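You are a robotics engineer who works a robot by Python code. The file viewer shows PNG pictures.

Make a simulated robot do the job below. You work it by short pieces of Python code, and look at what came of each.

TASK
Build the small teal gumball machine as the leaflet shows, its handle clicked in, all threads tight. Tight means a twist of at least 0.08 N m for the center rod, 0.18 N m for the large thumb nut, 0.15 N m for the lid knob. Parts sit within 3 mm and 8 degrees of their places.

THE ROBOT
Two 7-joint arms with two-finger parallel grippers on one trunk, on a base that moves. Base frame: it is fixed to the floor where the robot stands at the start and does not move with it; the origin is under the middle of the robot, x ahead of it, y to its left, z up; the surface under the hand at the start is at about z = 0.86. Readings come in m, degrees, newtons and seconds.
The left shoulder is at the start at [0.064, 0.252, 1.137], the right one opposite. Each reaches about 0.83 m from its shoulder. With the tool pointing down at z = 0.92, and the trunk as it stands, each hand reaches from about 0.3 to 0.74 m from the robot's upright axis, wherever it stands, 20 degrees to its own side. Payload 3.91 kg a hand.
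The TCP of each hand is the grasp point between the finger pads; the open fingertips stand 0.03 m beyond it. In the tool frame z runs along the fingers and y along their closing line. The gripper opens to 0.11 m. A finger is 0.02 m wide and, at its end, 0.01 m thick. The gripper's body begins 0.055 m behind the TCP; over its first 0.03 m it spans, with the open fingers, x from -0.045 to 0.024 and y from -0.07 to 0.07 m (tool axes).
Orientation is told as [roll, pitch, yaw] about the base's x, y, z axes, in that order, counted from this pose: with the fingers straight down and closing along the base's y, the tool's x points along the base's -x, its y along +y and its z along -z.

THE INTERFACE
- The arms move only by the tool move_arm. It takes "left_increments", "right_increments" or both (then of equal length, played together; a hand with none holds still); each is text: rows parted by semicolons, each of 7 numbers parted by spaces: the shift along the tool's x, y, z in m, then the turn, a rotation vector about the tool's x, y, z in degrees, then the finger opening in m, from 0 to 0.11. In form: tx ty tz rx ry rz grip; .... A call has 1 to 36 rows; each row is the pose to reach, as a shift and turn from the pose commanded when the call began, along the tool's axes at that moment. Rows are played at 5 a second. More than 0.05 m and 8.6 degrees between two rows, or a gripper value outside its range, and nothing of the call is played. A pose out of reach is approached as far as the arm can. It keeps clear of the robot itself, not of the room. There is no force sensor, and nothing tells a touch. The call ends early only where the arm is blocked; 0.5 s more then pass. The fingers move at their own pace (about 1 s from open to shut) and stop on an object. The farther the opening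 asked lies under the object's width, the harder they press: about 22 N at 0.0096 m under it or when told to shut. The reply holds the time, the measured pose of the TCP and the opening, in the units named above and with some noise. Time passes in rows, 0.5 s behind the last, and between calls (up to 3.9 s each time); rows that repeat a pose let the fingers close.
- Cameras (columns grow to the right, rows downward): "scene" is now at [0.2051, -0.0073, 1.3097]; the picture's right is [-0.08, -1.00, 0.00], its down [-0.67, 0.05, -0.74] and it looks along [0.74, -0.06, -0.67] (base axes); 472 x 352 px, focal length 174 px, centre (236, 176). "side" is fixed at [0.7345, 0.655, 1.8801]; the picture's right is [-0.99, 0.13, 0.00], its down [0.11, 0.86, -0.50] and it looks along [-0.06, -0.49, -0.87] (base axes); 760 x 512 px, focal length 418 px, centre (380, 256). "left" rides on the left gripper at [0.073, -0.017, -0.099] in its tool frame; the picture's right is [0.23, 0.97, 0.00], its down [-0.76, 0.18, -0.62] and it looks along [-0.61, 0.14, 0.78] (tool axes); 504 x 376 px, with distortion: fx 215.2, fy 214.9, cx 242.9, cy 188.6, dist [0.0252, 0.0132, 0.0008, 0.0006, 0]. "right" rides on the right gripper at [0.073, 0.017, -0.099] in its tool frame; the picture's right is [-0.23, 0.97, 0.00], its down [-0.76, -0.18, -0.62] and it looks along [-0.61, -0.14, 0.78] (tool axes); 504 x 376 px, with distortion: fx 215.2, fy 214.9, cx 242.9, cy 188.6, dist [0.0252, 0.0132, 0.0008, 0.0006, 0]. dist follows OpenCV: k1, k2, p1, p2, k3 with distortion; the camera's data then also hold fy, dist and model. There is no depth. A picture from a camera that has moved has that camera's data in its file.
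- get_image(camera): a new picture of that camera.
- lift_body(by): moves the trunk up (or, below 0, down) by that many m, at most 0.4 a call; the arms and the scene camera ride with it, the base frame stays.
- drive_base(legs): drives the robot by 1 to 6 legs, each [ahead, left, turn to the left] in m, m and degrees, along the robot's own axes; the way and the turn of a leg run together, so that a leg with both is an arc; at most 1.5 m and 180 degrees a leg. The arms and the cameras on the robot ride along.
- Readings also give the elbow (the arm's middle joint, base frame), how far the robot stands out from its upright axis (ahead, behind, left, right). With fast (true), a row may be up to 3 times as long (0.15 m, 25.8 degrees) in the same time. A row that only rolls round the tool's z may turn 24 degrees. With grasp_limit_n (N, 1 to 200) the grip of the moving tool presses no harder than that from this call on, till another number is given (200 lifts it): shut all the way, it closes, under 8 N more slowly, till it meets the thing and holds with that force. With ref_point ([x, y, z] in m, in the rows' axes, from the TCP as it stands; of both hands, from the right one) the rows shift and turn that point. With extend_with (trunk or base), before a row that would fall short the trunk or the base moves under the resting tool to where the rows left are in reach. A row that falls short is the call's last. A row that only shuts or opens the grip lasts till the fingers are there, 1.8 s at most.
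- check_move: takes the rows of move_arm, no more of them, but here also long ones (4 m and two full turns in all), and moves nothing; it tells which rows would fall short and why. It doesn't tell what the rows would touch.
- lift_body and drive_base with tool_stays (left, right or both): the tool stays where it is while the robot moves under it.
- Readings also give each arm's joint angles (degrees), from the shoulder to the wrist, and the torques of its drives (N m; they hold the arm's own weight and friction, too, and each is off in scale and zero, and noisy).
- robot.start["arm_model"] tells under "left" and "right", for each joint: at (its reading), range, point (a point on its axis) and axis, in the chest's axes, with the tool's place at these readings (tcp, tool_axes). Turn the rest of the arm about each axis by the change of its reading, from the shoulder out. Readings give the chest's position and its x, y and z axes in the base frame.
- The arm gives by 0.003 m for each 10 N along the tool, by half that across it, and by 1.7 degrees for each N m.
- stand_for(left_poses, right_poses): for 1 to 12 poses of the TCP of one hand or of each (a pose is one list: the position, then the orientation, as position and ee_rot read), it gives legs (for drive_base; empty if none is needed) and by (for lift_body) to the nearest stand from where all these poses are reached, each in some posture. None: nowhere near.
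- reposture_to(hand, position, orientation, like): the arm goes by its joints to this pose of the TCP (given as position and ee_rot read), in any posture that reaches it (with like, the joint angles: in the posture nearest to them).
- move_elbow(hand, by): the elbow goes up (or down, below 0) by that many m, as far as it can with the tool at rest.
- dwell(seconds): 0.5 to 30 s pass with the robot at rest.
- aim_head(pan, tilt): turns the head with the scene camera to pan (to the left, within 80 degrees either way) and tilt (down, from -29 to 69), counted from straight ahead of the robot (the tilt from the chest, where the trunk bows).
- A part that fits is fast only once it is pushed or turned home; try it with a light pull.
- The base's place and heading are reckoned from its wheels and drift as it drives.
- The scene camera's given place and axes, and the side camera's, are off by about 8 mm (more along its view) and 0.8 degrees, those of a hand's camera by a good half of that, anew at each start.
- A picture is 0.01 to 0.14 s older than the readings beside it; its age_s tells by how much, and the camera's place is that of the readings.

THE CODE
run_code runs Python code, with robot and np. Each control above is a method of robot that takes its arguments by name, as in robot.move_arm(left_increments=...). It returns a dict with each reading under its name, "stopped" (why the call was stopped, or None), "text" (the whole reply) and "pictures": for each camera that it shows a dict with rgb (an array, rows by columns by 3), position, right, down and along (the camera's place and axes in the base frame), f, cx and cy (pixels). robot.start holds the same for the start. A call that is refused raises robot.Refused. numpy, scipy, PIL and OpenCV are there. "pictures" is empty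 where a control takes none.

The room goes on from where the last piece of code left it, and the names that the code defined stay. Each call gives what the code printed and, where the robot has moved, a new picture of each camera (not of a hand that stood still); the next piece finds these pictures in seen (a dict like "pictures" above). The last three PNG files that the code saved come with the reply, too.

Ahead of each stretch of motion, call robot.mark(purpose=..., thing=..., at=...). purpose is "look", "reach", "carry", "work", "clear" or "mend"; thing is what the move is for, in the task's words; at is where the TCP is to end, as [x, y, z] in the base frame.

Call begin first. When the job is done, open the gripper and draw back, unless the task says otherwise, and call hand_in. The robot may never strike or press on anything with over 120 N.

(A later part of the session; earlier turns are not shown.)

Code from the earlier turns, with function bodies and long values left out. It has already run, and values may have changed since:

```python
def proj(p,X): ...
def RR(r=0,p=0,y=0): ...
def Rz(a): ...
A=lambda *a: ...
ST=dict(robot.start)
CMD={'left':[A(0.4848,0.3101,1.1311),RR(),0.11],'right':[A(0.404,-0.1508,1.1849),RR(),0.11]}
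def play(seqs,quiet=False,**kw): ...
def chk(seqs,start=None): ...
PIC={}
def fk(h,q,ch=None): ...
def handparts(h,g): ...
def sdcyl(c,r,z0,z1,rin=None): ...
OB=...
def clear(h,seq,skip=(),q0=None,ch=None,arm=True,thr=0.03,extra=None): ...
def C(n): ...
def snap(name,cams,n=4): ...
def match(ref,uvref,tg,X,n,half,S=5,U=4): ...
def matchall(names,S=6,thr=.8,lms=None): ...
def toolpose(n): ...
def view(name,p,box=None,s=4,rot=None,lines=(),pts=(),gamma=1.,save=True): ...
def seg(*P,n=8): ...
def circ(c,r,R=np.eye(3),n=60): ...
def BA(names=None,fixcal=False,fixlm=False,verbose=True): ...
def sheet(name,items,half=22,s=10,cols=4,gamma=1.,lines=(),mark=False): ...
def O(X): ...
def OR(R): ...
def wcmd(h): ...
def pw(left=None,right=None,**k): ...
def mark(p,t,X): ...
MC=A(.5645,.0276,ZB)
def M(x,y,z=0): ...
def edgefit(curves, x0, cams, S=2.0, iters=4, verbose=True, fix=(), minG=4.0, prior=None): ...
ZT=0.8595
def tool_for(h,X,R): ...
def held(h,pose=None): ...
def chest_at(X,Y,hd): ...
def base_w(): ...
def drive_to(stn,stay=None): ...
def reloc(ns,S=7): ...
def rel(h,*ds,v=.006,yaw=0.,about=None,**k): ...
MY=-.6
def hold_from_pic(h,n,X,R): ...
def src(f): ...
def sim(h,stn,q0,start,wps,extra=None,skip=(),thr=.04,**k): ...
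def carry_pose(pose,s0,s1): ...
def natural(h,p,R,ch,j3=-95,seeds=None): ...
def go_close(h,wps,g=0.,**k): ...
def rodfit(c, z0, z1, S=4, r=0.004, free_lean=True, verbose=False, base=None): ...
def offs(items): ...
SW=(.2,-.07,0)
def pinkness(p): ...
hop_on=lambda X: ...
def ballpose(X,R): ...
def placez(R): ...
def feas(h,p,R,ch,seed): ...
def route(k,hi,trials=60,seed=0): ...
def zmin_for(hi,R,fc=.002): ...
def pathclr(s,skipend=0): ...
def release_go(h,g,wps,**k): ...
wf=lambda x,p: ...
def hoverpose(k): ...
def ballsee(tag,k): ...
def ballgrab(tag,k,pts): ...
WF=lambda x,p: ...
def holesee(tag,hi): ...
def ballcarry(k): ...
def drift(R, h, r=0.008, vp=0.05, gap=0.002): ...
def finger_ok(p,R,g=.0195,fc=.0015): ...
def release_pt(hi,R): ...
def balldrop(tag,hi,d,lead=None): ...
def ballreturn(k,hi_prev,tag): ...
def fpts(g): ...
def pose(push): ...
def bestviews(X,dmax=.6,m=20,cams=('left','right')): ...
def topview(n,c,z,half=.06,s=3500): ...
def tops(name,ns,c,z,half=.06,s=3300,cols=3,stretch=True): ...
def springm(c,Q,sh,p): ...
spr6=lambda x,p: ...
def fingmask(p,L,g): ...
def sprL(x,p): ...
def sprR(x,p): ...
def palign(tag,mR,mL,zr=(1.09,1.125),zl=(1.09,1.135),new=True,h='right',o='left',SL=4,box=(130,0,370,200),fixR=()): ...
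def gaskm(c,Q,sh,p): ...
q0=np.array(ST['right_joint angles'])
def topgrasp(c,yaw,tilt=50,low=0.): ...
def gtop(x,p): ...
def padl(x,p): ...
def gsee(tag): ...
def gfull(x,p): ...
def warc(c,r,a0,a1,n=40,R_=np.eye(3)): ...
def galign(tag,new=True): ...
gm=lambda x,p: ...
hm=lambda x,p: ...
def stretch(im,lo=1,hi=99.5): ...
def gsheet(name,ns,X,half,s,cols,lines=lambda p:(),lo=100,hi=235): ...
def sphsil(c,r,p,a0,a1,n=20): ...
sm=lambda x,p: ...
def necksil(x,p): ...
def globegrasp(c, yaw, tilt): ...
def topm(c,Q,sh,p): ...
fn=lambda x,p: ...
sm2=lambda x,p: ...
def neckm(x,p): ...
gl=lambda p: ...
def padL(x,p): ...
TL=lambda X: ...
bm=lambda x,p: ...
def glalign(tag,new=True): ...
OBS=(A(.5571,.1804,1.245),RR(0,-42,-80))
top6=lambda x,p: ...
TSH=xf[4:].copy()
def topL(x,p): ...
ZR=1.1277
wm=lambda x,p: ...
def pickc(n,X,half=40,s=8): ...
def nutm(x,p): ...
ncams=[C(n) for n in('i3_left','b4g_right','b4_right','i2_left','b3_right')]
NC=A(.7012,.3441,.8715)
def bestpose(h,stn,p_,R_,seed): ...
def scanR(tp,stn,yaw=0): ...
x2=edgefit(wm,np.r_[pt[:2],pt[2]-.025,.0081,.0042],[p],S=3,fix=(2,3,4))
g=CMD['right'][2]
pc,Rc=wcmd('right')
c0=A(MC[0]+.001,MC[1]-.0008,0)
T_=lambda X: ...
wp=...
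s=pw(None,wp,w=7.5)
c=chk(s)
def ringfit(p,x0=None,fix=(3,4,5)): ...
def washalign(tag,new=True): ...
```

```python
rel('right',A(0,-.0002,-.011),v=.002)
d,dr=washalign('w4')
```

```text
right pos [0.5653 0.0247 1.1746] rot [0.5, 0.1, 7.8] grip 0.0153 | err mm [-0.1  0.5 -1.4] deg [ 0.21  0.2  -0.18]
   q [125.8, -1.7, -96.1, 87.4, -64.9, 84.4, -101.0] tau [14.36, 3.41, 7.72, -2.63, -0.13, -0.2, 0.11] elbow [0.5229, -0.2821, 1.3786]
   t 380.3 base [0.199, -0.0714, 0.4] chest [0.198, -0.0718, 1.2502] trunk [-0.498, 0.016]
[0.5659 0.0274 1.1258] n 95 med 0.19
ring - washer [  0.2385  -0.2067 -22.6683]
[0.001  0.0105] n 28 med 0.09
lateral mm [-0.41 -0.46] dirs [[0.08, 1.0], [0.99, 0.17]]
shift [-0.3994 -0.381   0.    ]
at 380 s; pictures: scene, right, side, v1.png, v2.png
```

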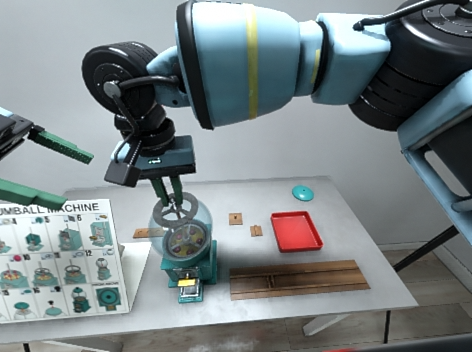

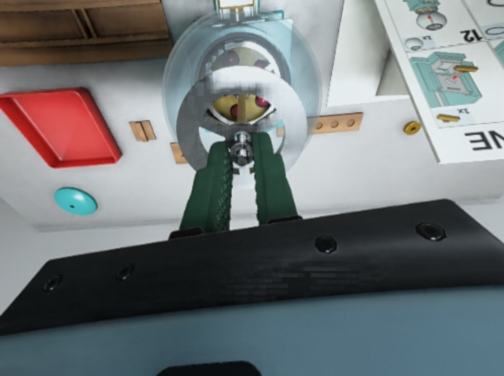

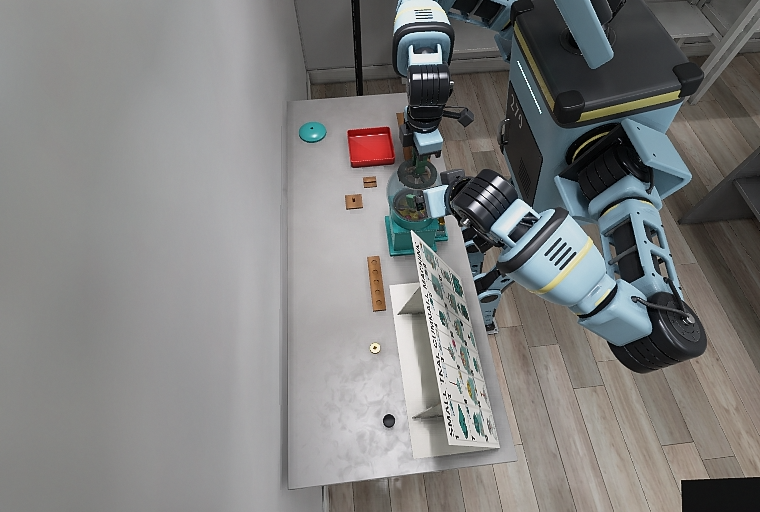

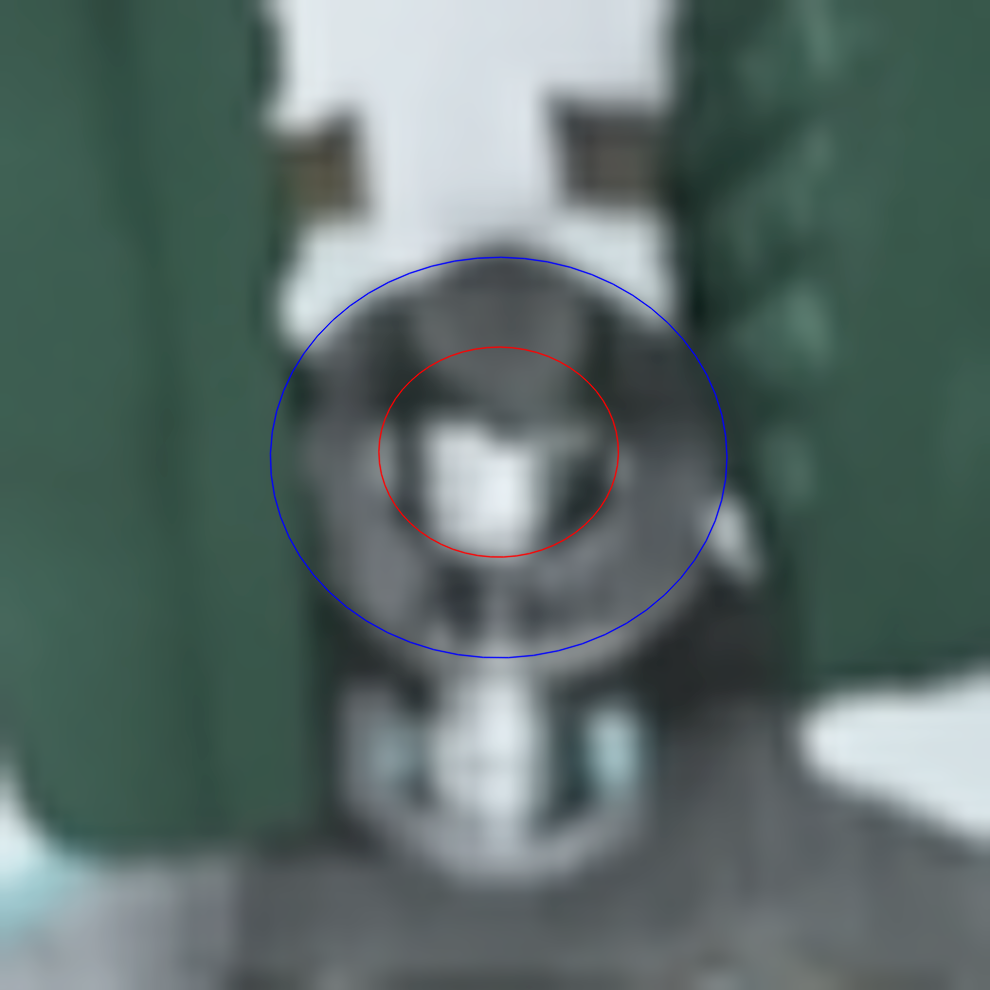

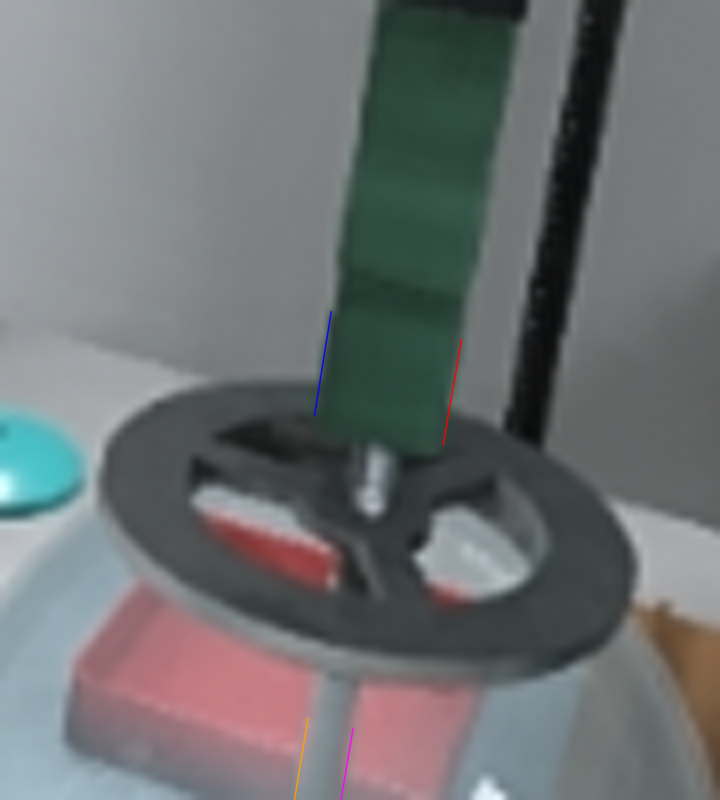

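```python
pc,Rc=wcmd('right')
go_close('right',[(pc+A(0,-.0001,-.0165),Rc,None,.004)],g=.028)
snap('w5',['right','left'],n=6)
view('v1','w5_right',(200,115,285,200),s=12,rot=True,gamma=.8)
```

```text
right pos [0.5642 0.0251 1.1603] rot [0.5, 0.1, 7.7] grip 0.0286 | err mm [-1.2  1.   0.8] deg [ 0.21  0.2  -0.28]
   q [124.4, -1.7, -97.1, 88.4, -66.3, 83.0, -100.3] tau [15.2, 3.13, 8.23, -2.84, -0.01, -0.12, 0.02] elbow [0.5278, -0.2829, 1.3718]
   t 382.4 base [0.199, -0.0714, 0.4] chest [0.198, -0.0718, 1.2502] trunk [-0.498, 0.016]
at 382 s; pictures: scene, right, side, v1.png
```

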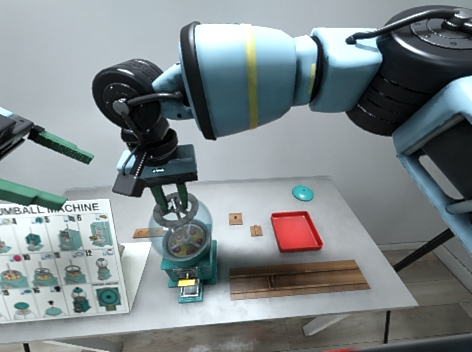

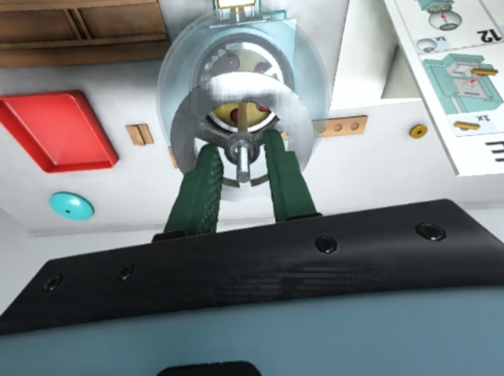

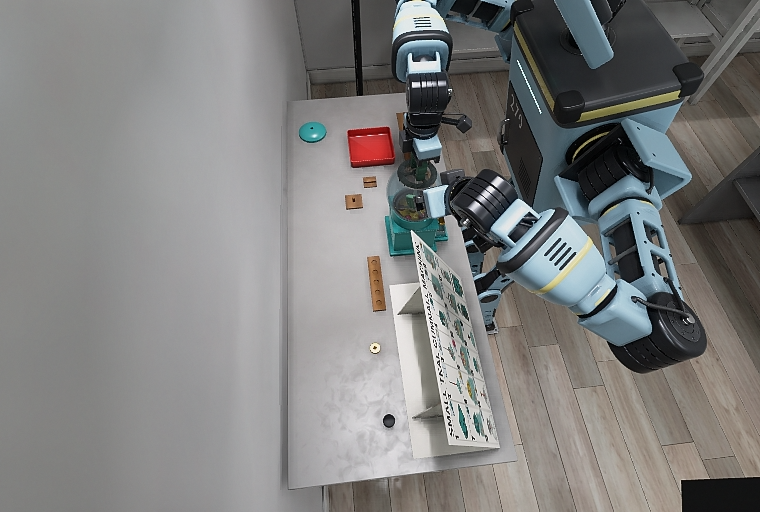

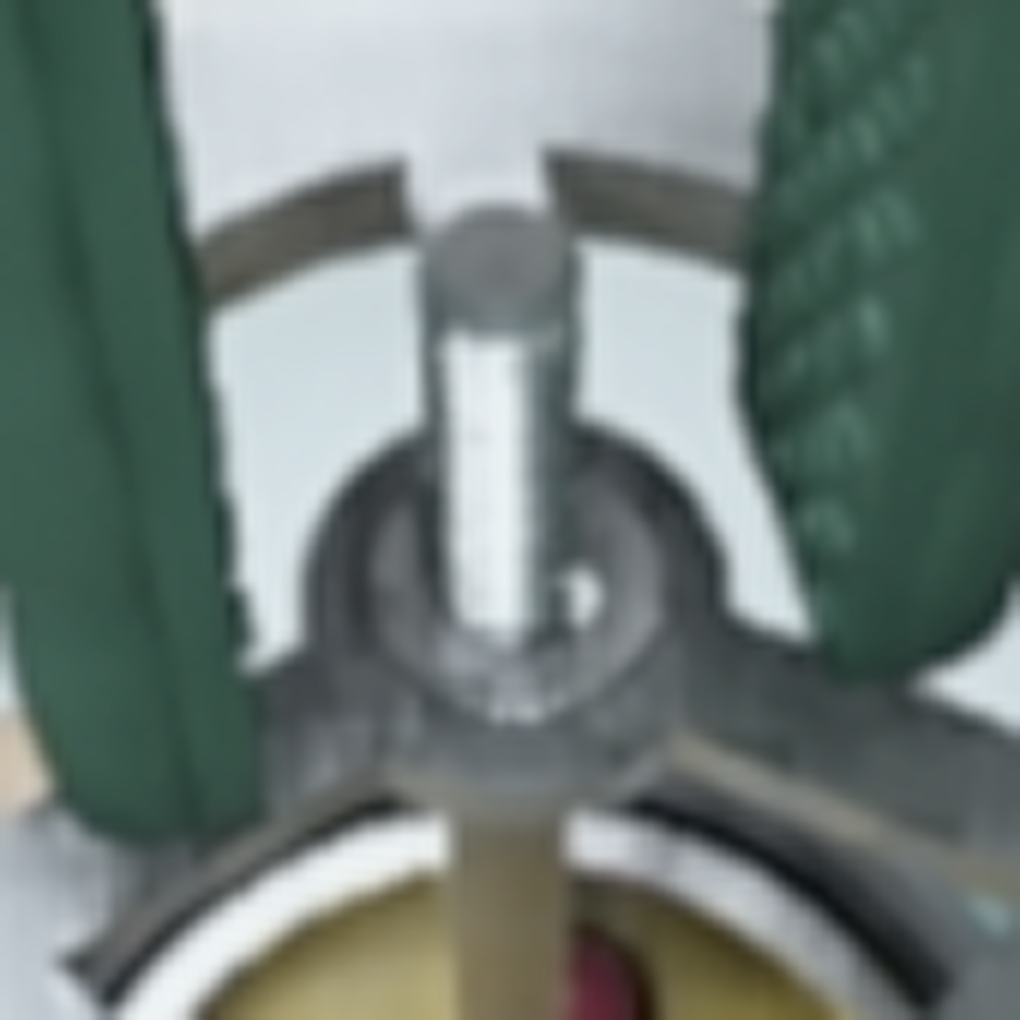

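```python
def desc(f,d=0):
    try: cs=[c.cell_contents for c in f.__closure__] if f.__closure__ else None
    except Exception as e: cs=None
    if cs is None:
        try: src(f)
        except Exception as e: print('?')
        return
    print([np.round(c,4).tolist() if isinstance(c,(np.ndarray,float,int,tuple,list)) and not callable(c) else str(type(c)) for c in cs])
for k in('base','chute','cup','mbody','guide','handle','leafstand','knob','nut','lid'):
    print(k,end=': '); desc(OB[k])
sheet('v1',[('w0_scene',M(-.08,0,.03)),('g4_scene' if 'g4_scene' in PIC else 'p0_scene',M(-.08,0,.03))],half=36,s=8,cols=2)
its=bestviews(M(-.085,0,.01),dmax=.3,m=30); print(its[:20]); sheet('v2',[(t[1],M(-.085,0,.01)) for t in its if t[1][0] in 'fhijkn'][:6],half=70,s=3,cols=3)
```

```text
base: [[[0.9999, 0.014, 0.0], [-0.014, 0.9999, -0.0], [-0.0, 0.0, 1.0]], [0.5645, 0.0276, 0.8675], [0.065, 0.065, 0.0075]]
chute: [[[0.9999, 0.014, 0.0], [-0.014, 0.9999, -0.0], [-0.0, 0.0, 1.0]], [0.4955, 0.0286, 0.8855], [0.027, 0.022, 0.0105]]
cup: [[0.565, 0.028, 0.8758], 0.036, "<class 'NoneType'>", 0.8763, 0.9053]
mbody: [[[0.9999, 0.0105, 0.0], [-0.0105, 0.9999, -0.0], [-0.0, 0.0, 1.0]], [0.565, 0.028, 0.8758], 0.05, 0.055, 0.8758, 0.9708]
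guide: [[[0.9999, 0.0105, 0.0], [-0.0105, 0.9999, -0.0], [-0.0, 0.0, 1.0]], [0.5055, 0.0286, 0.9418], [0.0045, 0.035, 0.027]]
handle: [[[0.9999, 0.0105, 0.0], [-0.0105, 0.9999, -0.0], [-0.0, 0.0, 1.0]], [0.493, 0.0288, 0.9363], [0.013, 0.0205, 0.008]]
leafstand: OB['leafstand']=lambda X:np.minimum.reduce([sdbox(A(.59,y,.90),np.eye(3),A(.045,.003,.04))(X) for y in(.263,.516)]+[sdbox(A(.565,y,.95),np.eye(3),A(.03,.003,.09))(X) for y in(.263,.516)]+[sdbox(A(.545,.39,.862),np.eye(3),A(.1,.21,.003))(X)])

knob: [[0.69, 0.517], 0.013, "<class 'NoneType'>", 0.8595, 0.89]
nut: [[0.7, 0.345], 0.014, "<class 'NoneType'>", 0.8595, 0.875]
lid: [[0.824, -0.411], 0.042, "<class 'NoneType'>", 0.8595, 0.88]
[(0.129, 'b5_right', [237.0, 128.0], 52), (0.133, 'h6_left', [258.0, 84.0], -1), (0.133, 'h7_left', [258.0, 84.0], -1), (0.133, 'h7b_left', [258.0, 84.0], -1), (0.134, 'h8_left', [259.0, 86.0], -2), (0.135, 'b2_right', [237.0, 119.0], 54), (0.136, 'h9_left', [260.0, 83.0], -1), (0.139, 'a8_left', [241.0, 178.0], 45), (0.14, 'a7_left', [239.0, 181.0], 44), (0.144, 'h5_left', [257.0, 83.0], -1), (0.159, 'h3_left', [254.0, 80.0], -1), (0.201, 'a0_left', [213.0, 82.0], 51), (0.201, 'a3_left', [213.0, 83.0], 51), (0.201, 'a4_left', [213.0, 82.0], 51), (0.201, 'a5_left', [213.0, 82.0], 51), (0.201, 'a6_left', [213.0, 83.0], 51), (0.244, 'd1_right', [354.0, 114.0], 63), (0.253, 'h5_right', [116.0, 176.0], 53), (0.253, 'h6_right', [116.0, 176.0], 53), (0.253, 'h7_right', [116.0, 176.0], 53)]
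at 382 s; pictures: v1.png, v2.png
```

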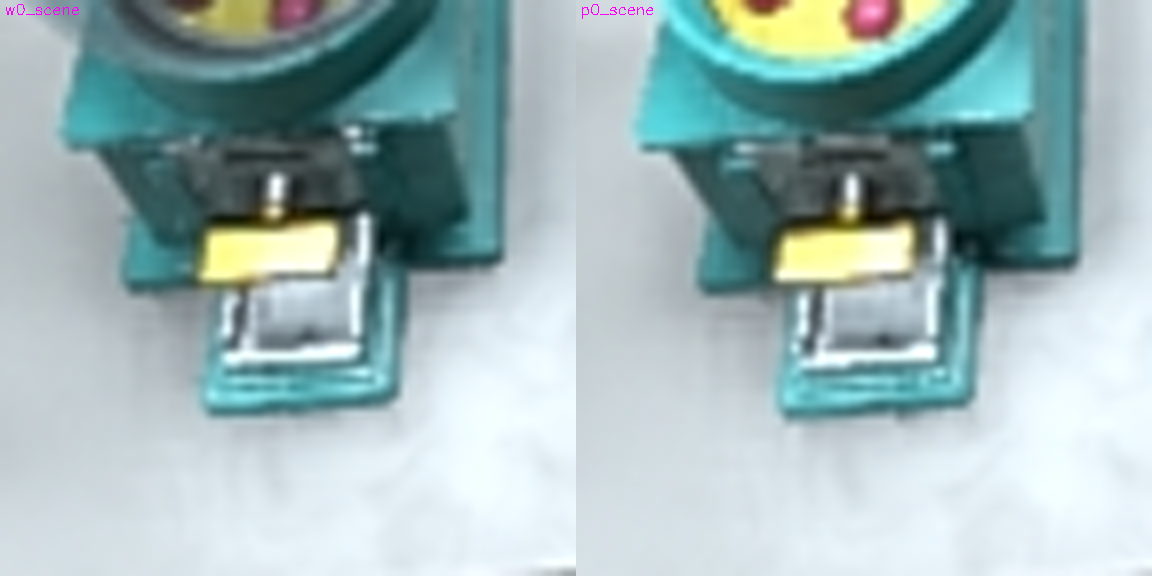

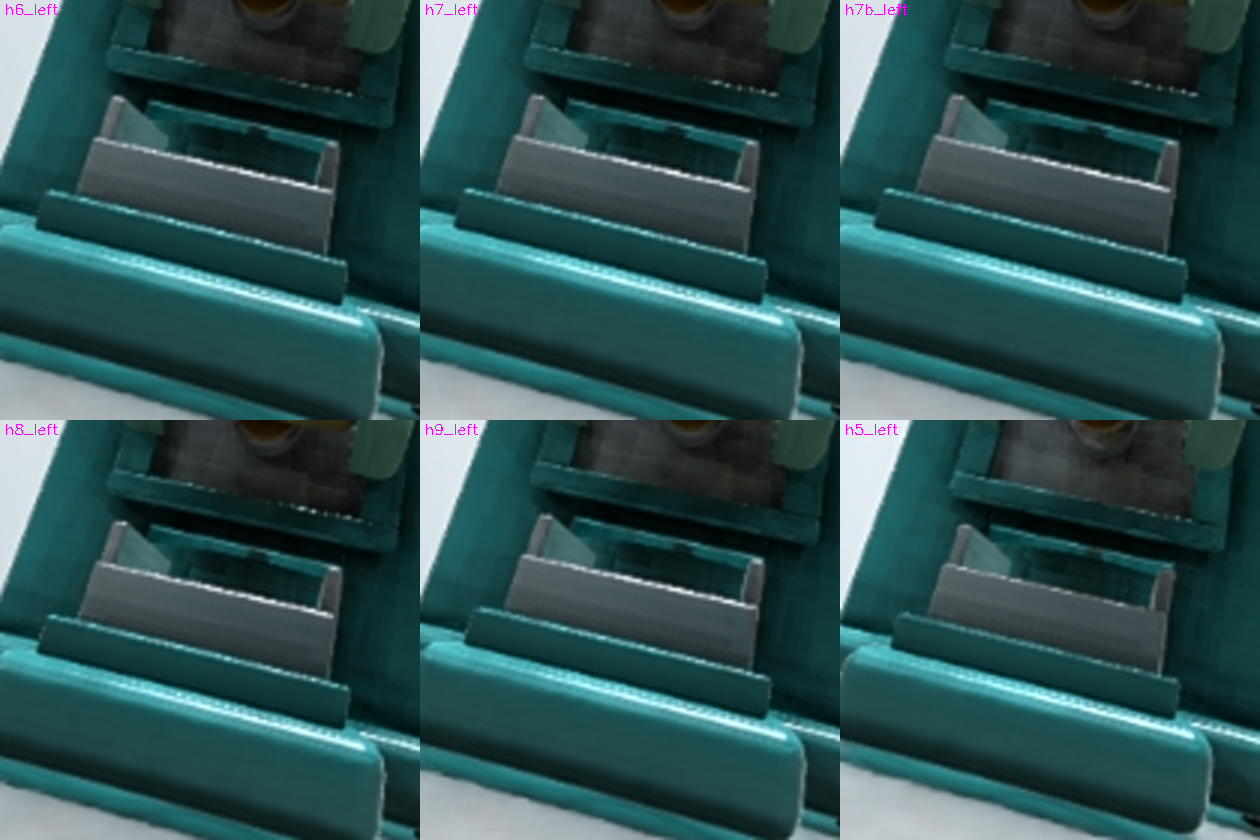

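```python
print([(n,PIC[n]['st']['left_grip_width']) for n in('a6_left','a7_left','a8_left')])
ch=chest_at(*SW)
def tonguepose(tilt,x=-.088,low=-.0115):
    R=RR(0,-tilt,MY); return M(x,0,low)-R@A(.01,0,.0293),R
for tilt in(15,20,25,30,35):
    p_,R_=tonguepose(tilt,-.094); a=natural('right',p_,R_,ch,-110); print(tilt,np.round(p_,3),None if a is None else (np.round(a[0]).astype(int).tolist(),np.round(a[1][3],2)))
    clear('right',[(O(p_),OR(R_),.062)],q0=a[0] if a else q0,skip=('table',),thr=.03)
    print('   ',chk({'right':[(O(p_),OR(R_),.08)]})[:200])
```

```text
[('a6_left', 0.1101), ('a7_left', 0.0862), ('a8_left', 0.064)]
15 [0.473 0.029 0.895] ([87, -8, -109, 104, -122, 84, -61], array([ 0.53, -0.25,  1.16]))
right 1 rows; near: {'body-guide': (-1, 0), 'body-hopper': (7, 0), 'body-mbody': (8, 0), 'fore-globe': (8, 0), 'finger-chute': (9, 0), 'finger-base': (9, 0), 'body-handle': (9, 0), 'finger-handle': (12, 0), 'wrist-globe': (16, 0), 'body-globe': (19, 0), 'body-wheel': (20, 0), 'finger-mbody': (21, 0), 'finger-guide': (22, 0), 'wrist-hopper': (25, 0), 'body-spring': (26, 0)} q [  87.   -7. -109.  105. -122.   84.  -61.]
    every row is in reach
20 [0.47  0.029 0.895] ([83, -8, -108, 106, -130, 91, -60], array([ 0.52, -0.25,  1.13]))
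right 1 rows; near: {'body-guide': (7, 0), 'finger-chute': (9, 0), 'finger-base': (9, 0), 'body-handle': (12, 0), 'body-hopper': (15, 0), 'finger-handle': (15, 0), 'body-mbody': (16, 0), 'finger-mbody': (21, 0), 'fore-globe': (22, 0), 'finger-guide': (26, 0), 'body-wheel': (28, 0)} q [  83.   -7. -108.  106. -130.   91.  -60.]
    every row is in reach
25 [0.468 0.029 0.895] ([84, -10, -111, 107, -133, 92, -55], array([ 0.52, -0.24,  1.14]))
right 1 rows; near: {'finger-chute': (9, 0), 'finger-base': (10, 0), 'body-guide': (16, 0), 'body-handle': (16, 0), 'finger-handle': (18, 0), 'finger-mbody': (21, 0), 'body-hopper': (22, 0), 'body-mbody': (25, 0), 'finger-guide': (29, 0)} q [  84.  -10. -111.  107. -133.   92.  -55.]
    every row is in reach
30 [0.465 0.029 0.895] ([80, -10, -111, 108, -140, 98, -56], array([ 0.51, -0.24,  1.12]))
right 1 rows; near: {'finger-chute': (9, 0), 'finger-base': (11, 0), 'body-handle': (20, 0), 'finger-mbody': (21, 0), 'finger-handle': (22, 0), 'body-guide': (25, 0)} q [  80.  -10. -111.  108. -140.   98.  -55.]
    every row is in reach
35 [0.462 0.029 0.894] ([76, -11, -111, 108, -148, 104, -57], array([ 0.5 , -0.23,  1.1 ]))
right 1 rows; near: {'finger-chute': (9, 0), 'finger-base': (12, 0), 'finger-mbody': (22, 0), 'body-handle': (24, 0), 'finger-handle': (26, 0)} q [  76.  -10. -111.  108. -148.  104.  -56.]
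    every row is in reach
at 382 s; pictures: scene, side
```

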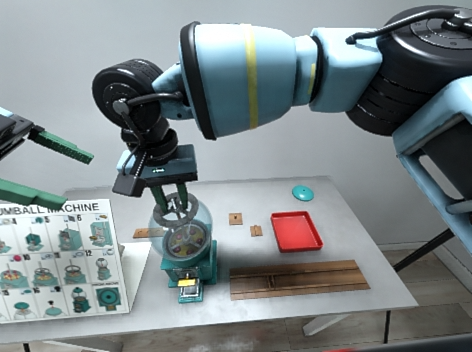

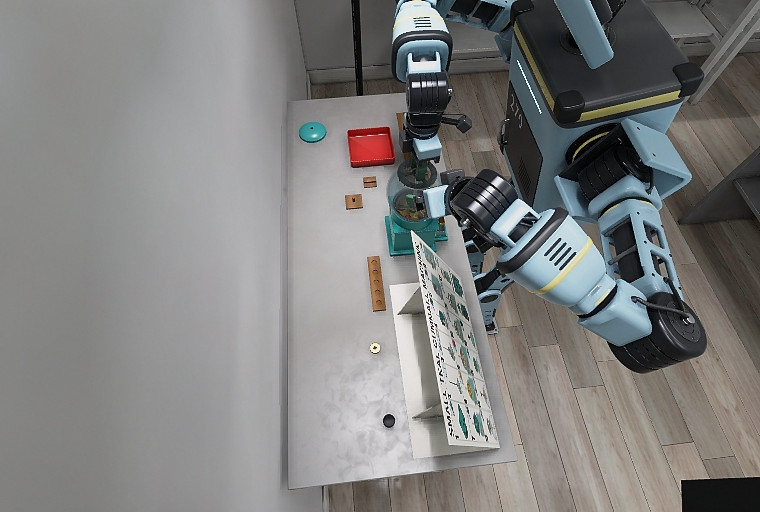

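```python
OB['nut']=sdcyl(NC[:2],.0145,ZT,NC[2]); 
def ridecheck(h,pose,s0,s1,q,n=9,extra=None,thr=.06,skip=('table',)):
    best={}
    import io,contextlib
    for t in np.linspace(0,1,n):
        th=(s1[2]-s0[2]); l=Rz(-s0[2]-th/2)@A(s1[0]-s0[0],s1[1]-s0[1],0)/np.sinc(th/360); bb=A(s0[0],s0[1],0)+Rz(s0[2]+th*t/2)@(l*t)*np.sinc(th*t/360); stn=(bb[0],bb[1],s0[2]+th*t)
        ps=carry_pose(pose,s0,stn); ch=chest_at(*stn); parts={k:v@ps[1].T+ps[0] for k,v in handparts(h,pose[2]).items()}
        pts=fk(h,q,ch)[2]; tt=np.linspace(0,1,14)[:,None]; parts['fore']=pts[3]+tt*(pts[5]-pts[3]); parts['upper']=pts[1]+tt*(pts[3]-pts[1])
        for k,X in parts.items():
            for nme,f in OB.items():
                if nme in skip: continue
                d=f(X).min()-(.055 if k in('fore','upper') else 0)
                if d<best.get(k+'-'+nme,(thr,))[0]: best[k+'-'+nme]=(d,t)
    print(h,'ride',{k:(round(v[0]*1e3),round(v[1],2)) for k,v in sorted(best.items(),key=lambda t:t[1][0])},'end',np.round(ps[0],3)); return ps
SN=(.215,.33,-28); SK=(.215,.415,-28.5)
pc,Rc=wcmd('right'); PARK=(A(.53,-.38,1.04),RR(0,0,0),.06)
sR=pw(None,[(pc+A(0,0,.035),Rc,.03,.018),(pc+A(0,-.06,.055),Rc,.04,.03),PARK+(.04,)],w=7.5); qR=clear('right',sR['right'],skip=('table',),thr=.03); print(chk(sR))
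ridecheck('right',PARK,SW,SN,qR); ridecheck('right',PARK,SW,SK,qR)
ql=np.array(ST['left_joint angles']); stL=ridecheck('left',wcmd('left')+(.1,),SW,SN,ql)
Rn=RR(0,0,-178)
for z in(1.17,1.05,.95,.892):
    q_,_=sim('left',SN,ql,stL,[(A(.72,.35,1.21),RR(0,-15,-150),.06,.035),(A(.715,.345,1.17),Rn,.045,.03),(A(NC[0],NC[1],z),Rn,.045,.03)],skip=('table',),thr=.06)
```

```text
right 16 rows; near: {'finger-rod': (4, 2), 'finger-topring': (7, 0), 'finger-globe': (10, 0)} q [ 120.   71. -114.  132.  -90.   81. -120.]
every row is in reach
right ride {} end [ 0.361 -0.099  1.04 ]
right ride {} end [ 0.357 -0.015  1.04 ]
left ride {} end [0.648 0.383 1.245]
left 15 rows; near: {} q [123.  50. -98. 109. 106. -94. -91.]
     elbow [0.66 0.65 1.33]
left 18 rows; near: {'body-leaflet': (50, 17)} q [ 112.   51. -104.  113.   94.  -82.  -89.]
     elbow [0.67 0.65 1.28]
left 21 rows; near: {'fore-leaflet': (41, 20), 'wrist-leaflet': (44, 20), 'finger-nut': (49, 20), 'body-leaflet': (54, 17), 'upper-leaflet': (58, 20)} q [ 102.   49. -110.  110.   84.  -72.  -88.]
     elbow [0.67 0.64 1.24]
left 23 rows; near: {'finger-nut': (5, 21), 'fore-leaflet': (29, 22), 'upper-leaflet': (36, 22), 'wrist-leaflet': (44, 20), 'finger-leafstand': (45, 22), 'body-leafstand': (46, 22), 'body-leaflet': (56, 17)} q [  96.   47. -112.  106.   79.  -66.  -88.]
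     elbow [0.67 0.62 1.21]
at 382 s; pictures: scene, side
```

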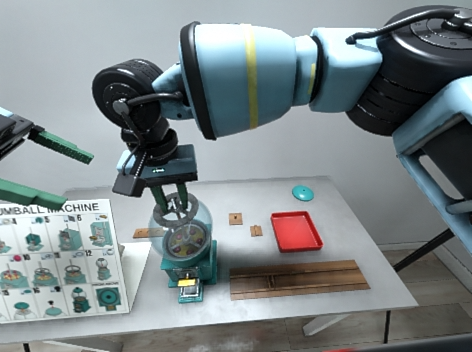

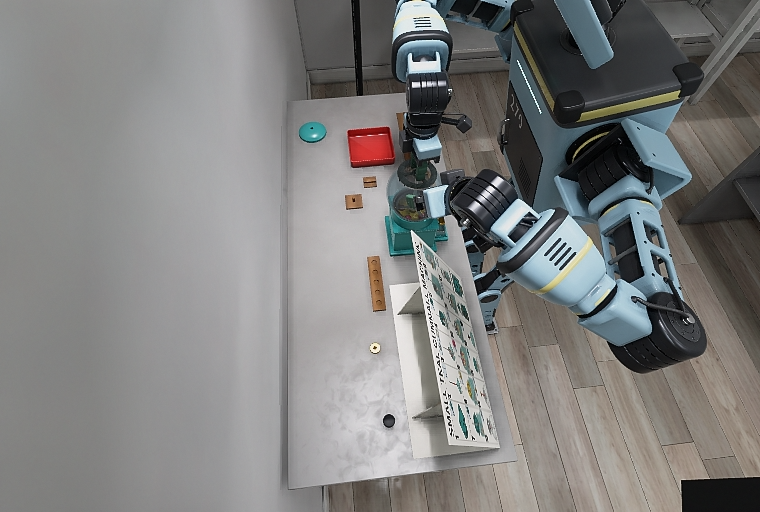

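```python
mark('clear','washer',PARK[0]); play(sR)
snap('w6',['scene','left'],n=6)
mark('reach','thumb nut',A(NC[0],NC[1],.892))
r=drive_to(SN); print(r['stopped'])
snap('u0',['scene','left','right'],n=4); reloc(['u0_scene','u0_left','u0_right']); print(base_w())
view('v1','w6_left',(180,90,270,180),s=10,rot=True,gamma=.8)
```

```text
right pos [ 0.5271 -0.3811  1.0385] rot [0.0, 0.0, 0.0] grip 0.0596 | err mm [-2.3  1.5 -1.5] deg [ 0.   -0.    0.04]
   q [119.5, 71.3, -114.0, 132.0, -90.1, 81.3, -120.3] tau [9.6, -4.08, 7.47, 0.27, -0.01, -0.03, 0.08] elbow [0.351, -0.6305, 1.2765]
   t 386.2 base [0.199, -0.0714, 0.4] chest [0.1984, -0.0697, 1.25] trunk [-0.498, 0.016]
drive None
left pos [0.6484 0.3787 1.2447] rot [0.0, -42.4, -108.2] grip 0.0994 | err mm [0. 0. 0.] deg [0. 0. 0.]
   q [127.4, 76.4, -93.0, 121.0, 130.5, -70.3, -34.2] tau [11.08, -5.53, 6.04, -2.14, 0.23, 0.47, -0.09] elbow [0.5848, 0.7777, 1.2939]
right pos [ 0.3596 -0.1019  1.0385] rot [0.0, 0.0, -28.2] grip 0.0596 | err mm [0. 0. 0.] deg [0. 0. 0.]
   q [119.4, 71.2, -114.0, 132.0, -90.1, 81.3, -120.2] tau [9.0, -3.45, 7.45, 0.22, 0.0, -0.17, 0.03] elbow [0.0878, -0.236, 1.2766]
   t 390.4 base [0.2176, 0.3298, -28.0] chest [0.2154, 0.3281, 1.2499] trunk [-0.498, 0.016]
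None
Traceback (most recent call last):
  File "code277", line 5, in <module>
    snap('u0',['scene','left','right'],n=4); reloc(['u0_scene','u0_left','u0_right']); print(base_w())
                                             ~~~~~^^^^^^^^^^^^^^^^^^^^^^^^^^^^^^^^^^^
  File "code52", line 6, in reloc
    k=matchall(ns,S,.78);
  File "code14", line 126, in matchall
    else: OBS.pop((n,l),None)
          ^^^^^^^
AttributeError: 'tuple' object has no attribute 'pop'
at 390 s; pictures: scene, right, left, side
```

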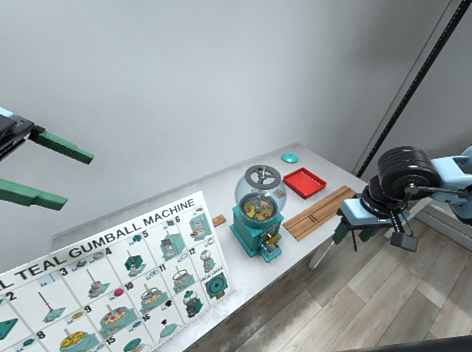

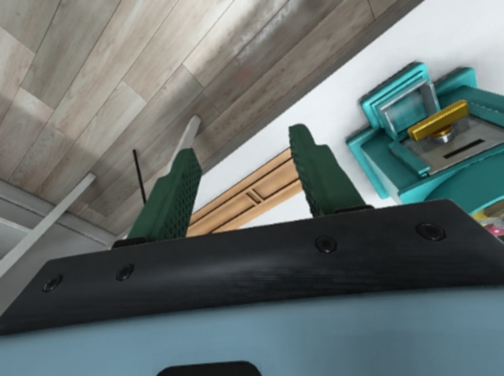

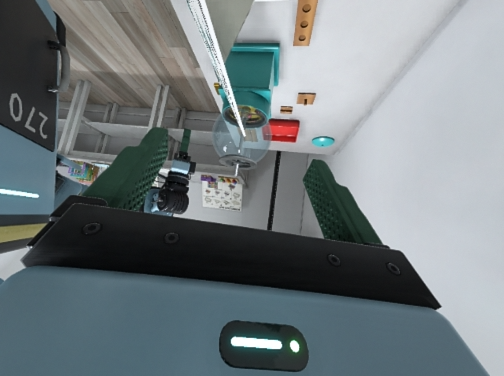

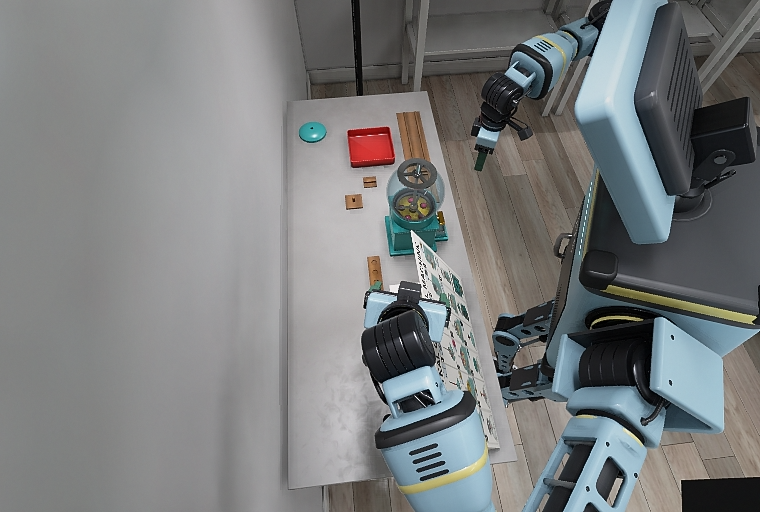

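```python
OBSPOSE=OBS
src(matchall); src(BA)
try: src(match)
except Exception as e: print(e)
import gc
c=[o for o in gc.get_objects() if isinstance(o,dict) and len(o)>50 and all(isinstance(k,tuple) and len(k)==2 and isinstance(k[0],str) for k in list(o)[:20])]; print([len(o) for o in c])
```

```text
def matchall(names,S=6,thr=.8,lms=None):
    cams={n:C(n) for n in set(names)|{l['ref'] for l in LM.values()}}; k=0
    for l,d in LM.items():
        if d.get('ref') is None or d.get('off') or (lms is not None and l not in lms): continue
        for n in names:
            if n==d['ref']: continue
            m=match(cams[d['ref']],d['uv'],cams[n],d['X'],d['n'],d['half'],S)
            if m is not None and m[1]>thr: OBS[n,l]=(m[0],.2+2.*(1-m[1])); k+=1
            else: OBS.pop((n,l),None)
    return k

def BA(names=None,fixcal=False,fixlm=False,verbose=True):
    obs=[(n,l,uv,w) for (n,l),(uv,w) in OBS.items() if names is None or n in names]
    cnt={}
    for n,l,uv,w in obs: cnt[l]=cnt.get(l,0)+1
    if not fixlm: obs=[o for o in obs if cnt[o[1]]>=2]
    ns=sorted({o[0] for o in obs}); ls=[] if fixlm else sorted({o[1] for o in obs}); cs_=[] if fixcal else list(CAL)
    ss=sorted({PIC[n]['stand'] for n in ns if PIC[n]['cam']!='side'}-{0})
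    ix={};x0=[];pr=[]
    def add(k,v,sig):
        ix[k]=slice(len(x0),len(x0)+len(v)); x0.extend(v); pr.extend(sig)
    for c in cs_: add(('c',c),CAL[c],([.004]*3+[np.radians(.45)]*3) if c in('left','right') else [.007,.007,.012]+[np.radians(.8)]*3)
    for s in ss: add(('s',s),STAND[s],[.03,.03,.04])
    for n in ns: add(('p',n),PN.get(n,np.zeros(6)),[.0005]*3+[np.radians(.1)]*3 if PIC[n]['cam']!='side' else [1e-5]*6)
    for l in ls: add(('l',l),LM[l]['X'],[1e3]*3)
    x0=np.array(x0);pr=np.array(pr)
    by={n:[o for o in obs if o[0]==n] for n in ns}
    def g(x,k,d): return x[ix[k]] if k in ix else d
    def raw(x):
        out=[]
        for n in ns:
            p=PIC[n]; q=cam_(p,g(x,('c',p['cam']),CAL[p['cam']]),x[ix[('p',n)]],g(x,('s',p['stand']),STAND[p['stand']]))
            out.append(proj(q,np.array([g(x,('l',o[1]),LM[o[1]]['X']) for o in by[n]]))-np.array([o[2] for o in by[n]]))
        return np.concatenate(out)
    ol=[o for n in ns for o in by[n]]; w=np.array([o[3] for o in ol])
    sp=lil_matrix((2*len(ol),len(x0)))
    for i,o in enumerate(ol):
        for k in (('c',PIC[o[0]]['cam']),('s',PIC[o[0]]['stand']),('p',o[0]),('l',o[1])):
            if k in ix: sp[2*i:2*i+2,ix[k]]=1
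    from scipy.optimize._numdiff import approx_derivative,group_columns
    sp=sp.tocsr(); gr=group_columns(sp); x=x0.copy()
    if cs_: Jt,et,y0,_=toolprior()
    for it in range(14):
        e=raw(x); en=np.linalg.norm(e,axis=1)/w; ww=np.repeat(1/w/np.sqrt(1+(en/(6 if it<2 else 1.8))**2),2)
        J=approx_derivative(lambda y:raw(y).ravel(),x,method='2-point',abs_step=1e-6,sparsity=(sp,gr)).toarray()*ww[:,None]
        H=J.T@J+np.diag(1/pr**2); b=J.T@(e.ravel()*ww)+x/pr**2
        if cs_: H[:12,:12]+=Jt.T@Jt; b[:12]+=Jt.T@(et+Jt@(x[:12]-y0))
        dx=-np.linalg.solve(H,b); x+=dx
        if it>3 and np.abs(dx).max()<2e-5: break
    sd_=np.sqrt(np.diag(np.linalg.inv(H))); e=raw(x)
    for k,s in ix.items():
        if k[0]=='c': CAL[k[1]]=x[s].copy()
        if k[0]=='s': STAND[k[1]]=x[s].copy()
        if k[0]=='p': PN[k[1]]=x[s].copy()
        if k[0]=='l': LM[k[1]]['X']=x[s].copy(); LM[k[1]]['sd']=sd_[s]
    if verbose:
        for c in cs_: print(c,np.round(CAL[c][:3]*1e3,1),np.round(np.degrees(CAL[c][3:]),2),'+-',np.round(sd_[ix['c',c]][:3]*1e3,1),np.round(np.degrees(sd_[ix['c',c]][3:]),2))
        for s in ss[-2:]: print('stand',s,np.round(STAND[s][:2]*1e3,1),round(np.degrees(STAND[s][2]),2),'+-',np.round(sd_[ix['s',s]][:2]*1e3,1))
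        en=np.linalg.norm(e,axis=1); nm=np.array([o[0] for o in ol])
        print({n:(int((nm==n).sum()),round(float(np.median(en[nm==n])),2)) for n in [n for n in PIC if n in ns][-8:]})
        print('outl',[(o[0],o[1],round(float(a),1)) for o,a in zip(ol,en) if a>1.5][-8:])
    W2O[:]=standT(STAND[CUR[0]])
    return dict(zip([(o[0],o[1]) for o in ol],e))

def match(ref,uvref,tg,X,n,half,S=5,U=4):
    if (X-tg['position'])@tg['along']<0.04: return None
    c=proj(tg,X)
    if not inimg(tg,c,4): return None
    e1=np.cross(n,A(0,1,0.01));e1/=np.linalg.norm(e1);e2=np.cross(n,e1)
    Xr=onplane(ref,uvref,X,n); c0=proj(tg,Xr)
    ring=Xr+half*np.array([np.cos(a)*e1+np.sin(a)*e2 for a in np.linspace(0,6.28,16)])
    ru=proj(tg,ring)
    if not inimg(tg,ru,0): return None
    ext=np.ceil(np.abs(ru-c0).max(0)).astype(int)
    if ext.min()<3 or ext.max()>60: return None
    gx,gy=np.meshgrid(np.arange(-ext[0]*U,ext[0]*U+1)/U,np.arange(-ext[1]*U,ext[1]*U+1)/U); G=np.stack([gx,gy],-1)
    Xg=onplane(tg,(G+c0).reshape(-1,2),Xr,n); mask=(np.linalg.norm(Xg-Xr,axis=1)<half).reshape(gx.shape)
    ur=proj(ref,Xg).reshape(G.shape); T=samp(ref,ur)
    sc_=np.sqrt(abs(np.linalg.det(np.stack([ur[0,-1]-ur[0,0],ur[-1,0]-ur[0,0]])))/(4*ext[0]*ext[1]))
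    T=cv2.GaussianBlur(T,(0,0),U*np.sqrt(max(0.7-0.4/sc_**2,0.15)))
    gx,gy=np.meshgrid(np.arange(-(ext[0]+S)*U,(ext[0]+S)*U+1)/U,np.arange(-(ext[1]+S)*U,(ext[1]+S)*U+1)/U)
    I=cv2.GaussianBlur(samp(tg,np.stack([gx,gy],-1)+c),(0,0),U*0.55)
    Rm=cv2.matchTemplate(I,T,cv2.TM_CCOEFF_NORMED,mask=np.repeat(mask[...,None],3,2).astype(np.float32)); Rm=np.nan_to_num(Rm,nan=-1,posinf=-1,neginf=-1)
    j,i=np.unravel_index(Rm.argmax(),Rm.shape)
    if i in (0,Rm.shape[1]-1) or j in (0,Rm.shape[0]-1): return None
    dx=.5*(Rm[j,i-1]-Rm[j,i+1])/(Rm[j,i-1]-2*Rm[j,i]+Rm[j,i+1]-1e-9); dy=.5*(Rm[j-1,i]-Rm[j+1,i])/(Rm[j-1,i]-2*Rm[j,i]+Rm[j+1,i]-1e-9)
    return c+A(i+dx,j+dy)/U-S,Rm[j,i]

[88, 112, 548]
at 390 s; pictures: none, as the robot has not moved
```

```python
OBS={}
reloc(['u0_scene','u0_left','u0_right']); print(base_w())
view('v1','w6_left',(180,90,270,180),s=10,rot=True,gamma=.8)
pl,Rl=wcmd('left')
wl=[(A(.715,.35,1.21),RR(0,-15,-150),.06,.035),(A(.712,.345,1.15),Rn,.045,.03),(A(.704,NC[1],1.02),Rn,.042,.03)]
s=pw(wl,None,w=7.5); q_=clear('left',s['left'],skip=('table',),thr=.07); print(chk(s)); print(fk('left',q_)[2][3])
```

```text
stand 8 [-2.   5.6] -0.18 +- [0.8 0.6]
{'u0_scene': (31, 0.09), 'u0_left': (8, 0.44)}
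outl [('u0_left', 'strip_r', 2.1)]
(array([0.2166, 0.3365, 0.    ]), np.float64(-28.181239310298054))
left 18 rows; near: {'body-leaflet': (52, 17), 'wrist-leaflet': (59, 17)} q [ 109.   50. -106.  112.   91.  -79.  -89.]
every row is in reach
[0.6691 0.6396 1.27  ]
at 390 s; pictures: scene, side, v1.png
```

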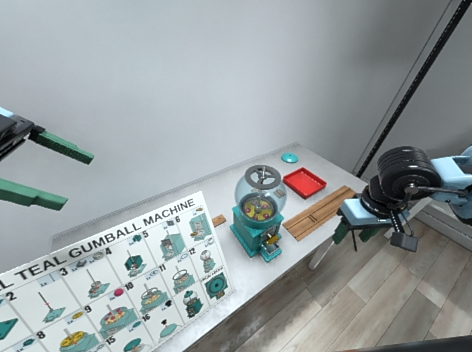

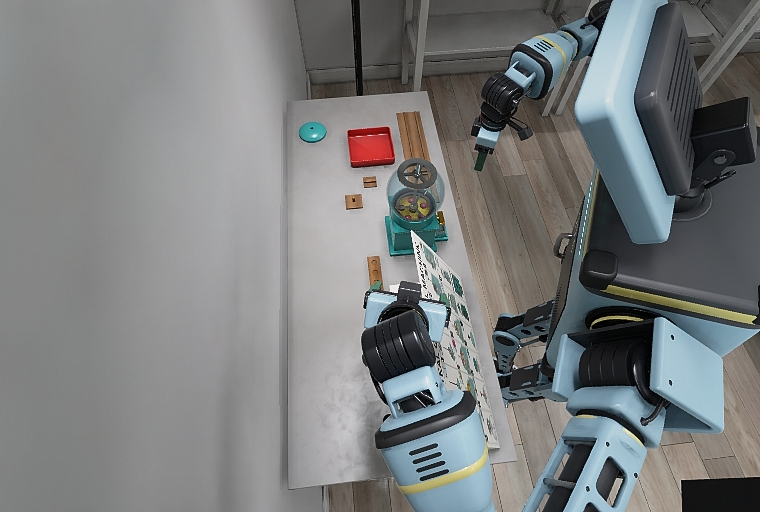

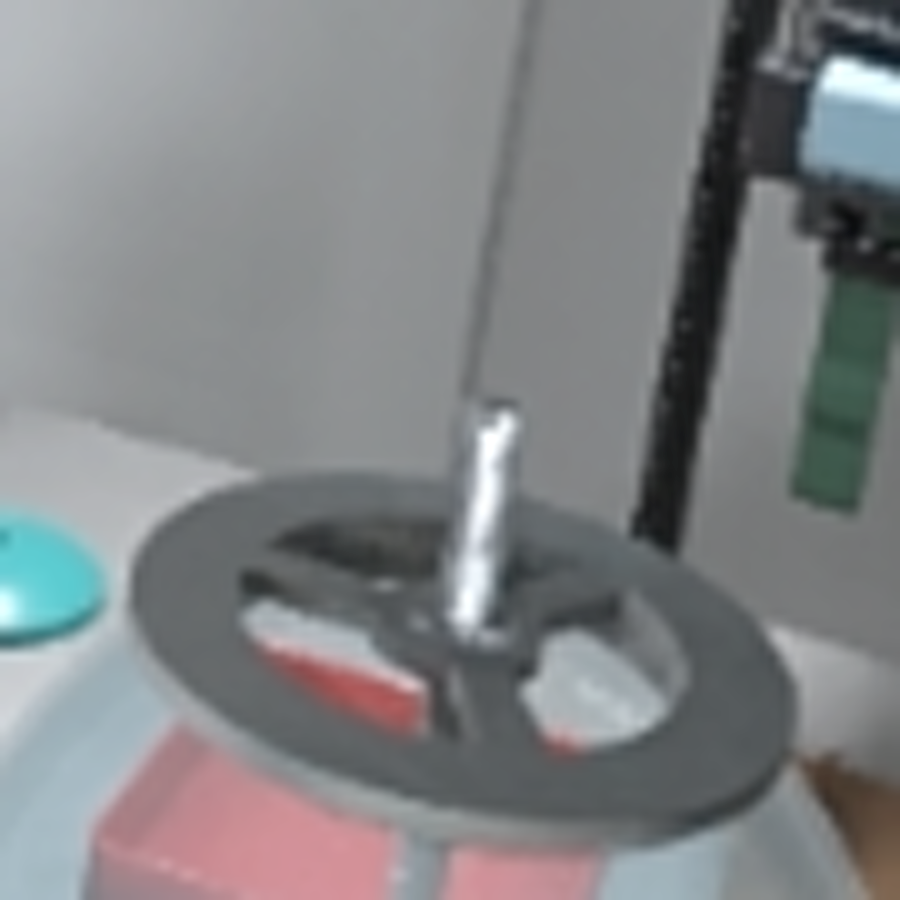

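```python
res=[]
for a0 in(0,10,20):
    xs_=[]
    for p in ncams[1:3]:
        x=edgefit(nutm,np.r_[NC,.0145,.0042,a0],[p],S=2.5,fix=(2,)); xs_.append(x)
    res.append(xs_)
x=res[0][0]; p=ncams[1]; u=proj(p,NC); view('v1',p,(u[0]-45,u[1]-36,u[0]+45,u[1]+36),s=11,rot=True,lines=nutm(x,p))
```

```text
[0.7007 0.3445 0.8715 0.0129 0.0043 8.2215] n 76 med 0.11
[0.7021 0.3435 0.8715 0.0129 0.0043 9.0718] n 75 med 0.18
[0.7007 0.3445 0.8715 0.013  0.0043 7.7083] n 76 med 0.15
[0.7021 0.3435 0.8715 0.0129 0.0043 8.7177] n 76 med 0.14
[0.7007 0.3445 0.8715 0.0129 0.0043 8.4392] n 76 med 0.14
[0.7021 0.3436 0.8715 0.0129 0.0043 9.0335] n 75 med 0.15
at 390 s; pictures: v1.png
```

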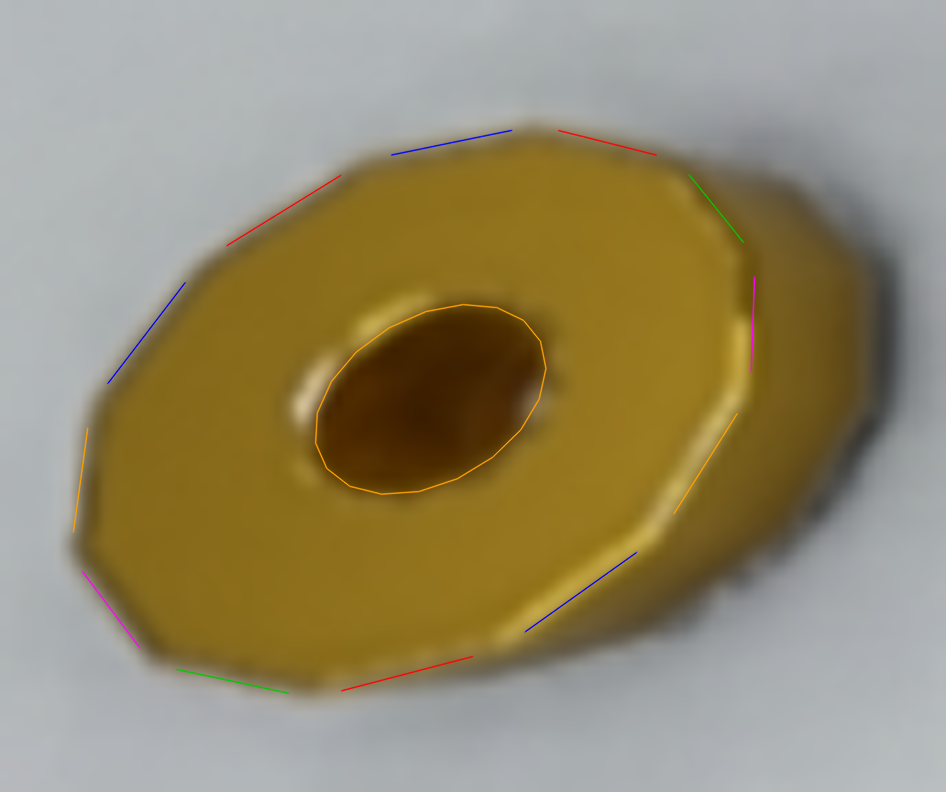

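```python
NY=-186.5; Rn=RR(0,0,NY); NSH=(.013,.0043,.012)
wl=[(A(.715,.35,1.21),RR(0,-15,-150),.06,.035),(A(.712,.345,1.15),Rn,.045,.03),(A(.704,NC[1],1.0),Rn,.04,.03)]
s=pw(wl,None,w=7.5); q_=clear('left',s['left'],skip=('table',),thr=.07); c=chk(s); assert 'every row' in c,c
play(s)
snap('u1',['left','side'],n=4); p=C('u1_left')
s=pw([(A(NC[0],NC[1],.8905),Rn,.036,.02)],None); q_=clear('left',s['left'],skip=('table',),thr=.07); print(fk('left',q_)[2][3])
view('v1',p,s=2,rot=True,lines=[circ(NC,.013)])
```

```text
left 19 rows; near: {'body-leaflet': (51, 17), 'wrist-leaflet': (59, 18), 'fore-leaflet': (63, 18)} q [ 106.   50. -106.  111.   89.  -77.  -97.]
left pos [0.7048 0.3392 0.9986] rot [-0.1, 0.1, 173.8] grip 0.0404 | err mm [-0.2  0.2 -1.4] deg [ 0.09 -0.11  0.12]
   q [105.4, 49.8, -105.3, 111.3, 88.1, -77.9, -97.1] tau [17.67, -0.88, 6.98, -0.27, 0.0, -0.11, -0.21] elbow [0.6677, 0.6369, 1.2525]
   t 394.5 base [0.2177, 0.3301, -28.0] chest [0.2163, 0.328, 1.2494] trunk [-0.498, 0.016]
left 8 rows; near: {'finger-nut': (4, 7), 'fore-leaflet': (29, 7), 'upper-leaflet': (32, 7), 'body-leafstand': (37, 7), 'wrist-leaflet': (43, 4), 'finger-leafstand': (43, 7), 'body-leaflet': (54, 0), 'finger-strip': (68, 7)} q [  94.   46. -110.  105.   78.  -67.  -96.]
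[0.6739 0.6197 1.2055]
at 395 s; pictures: scene, left, side, v1.png
```

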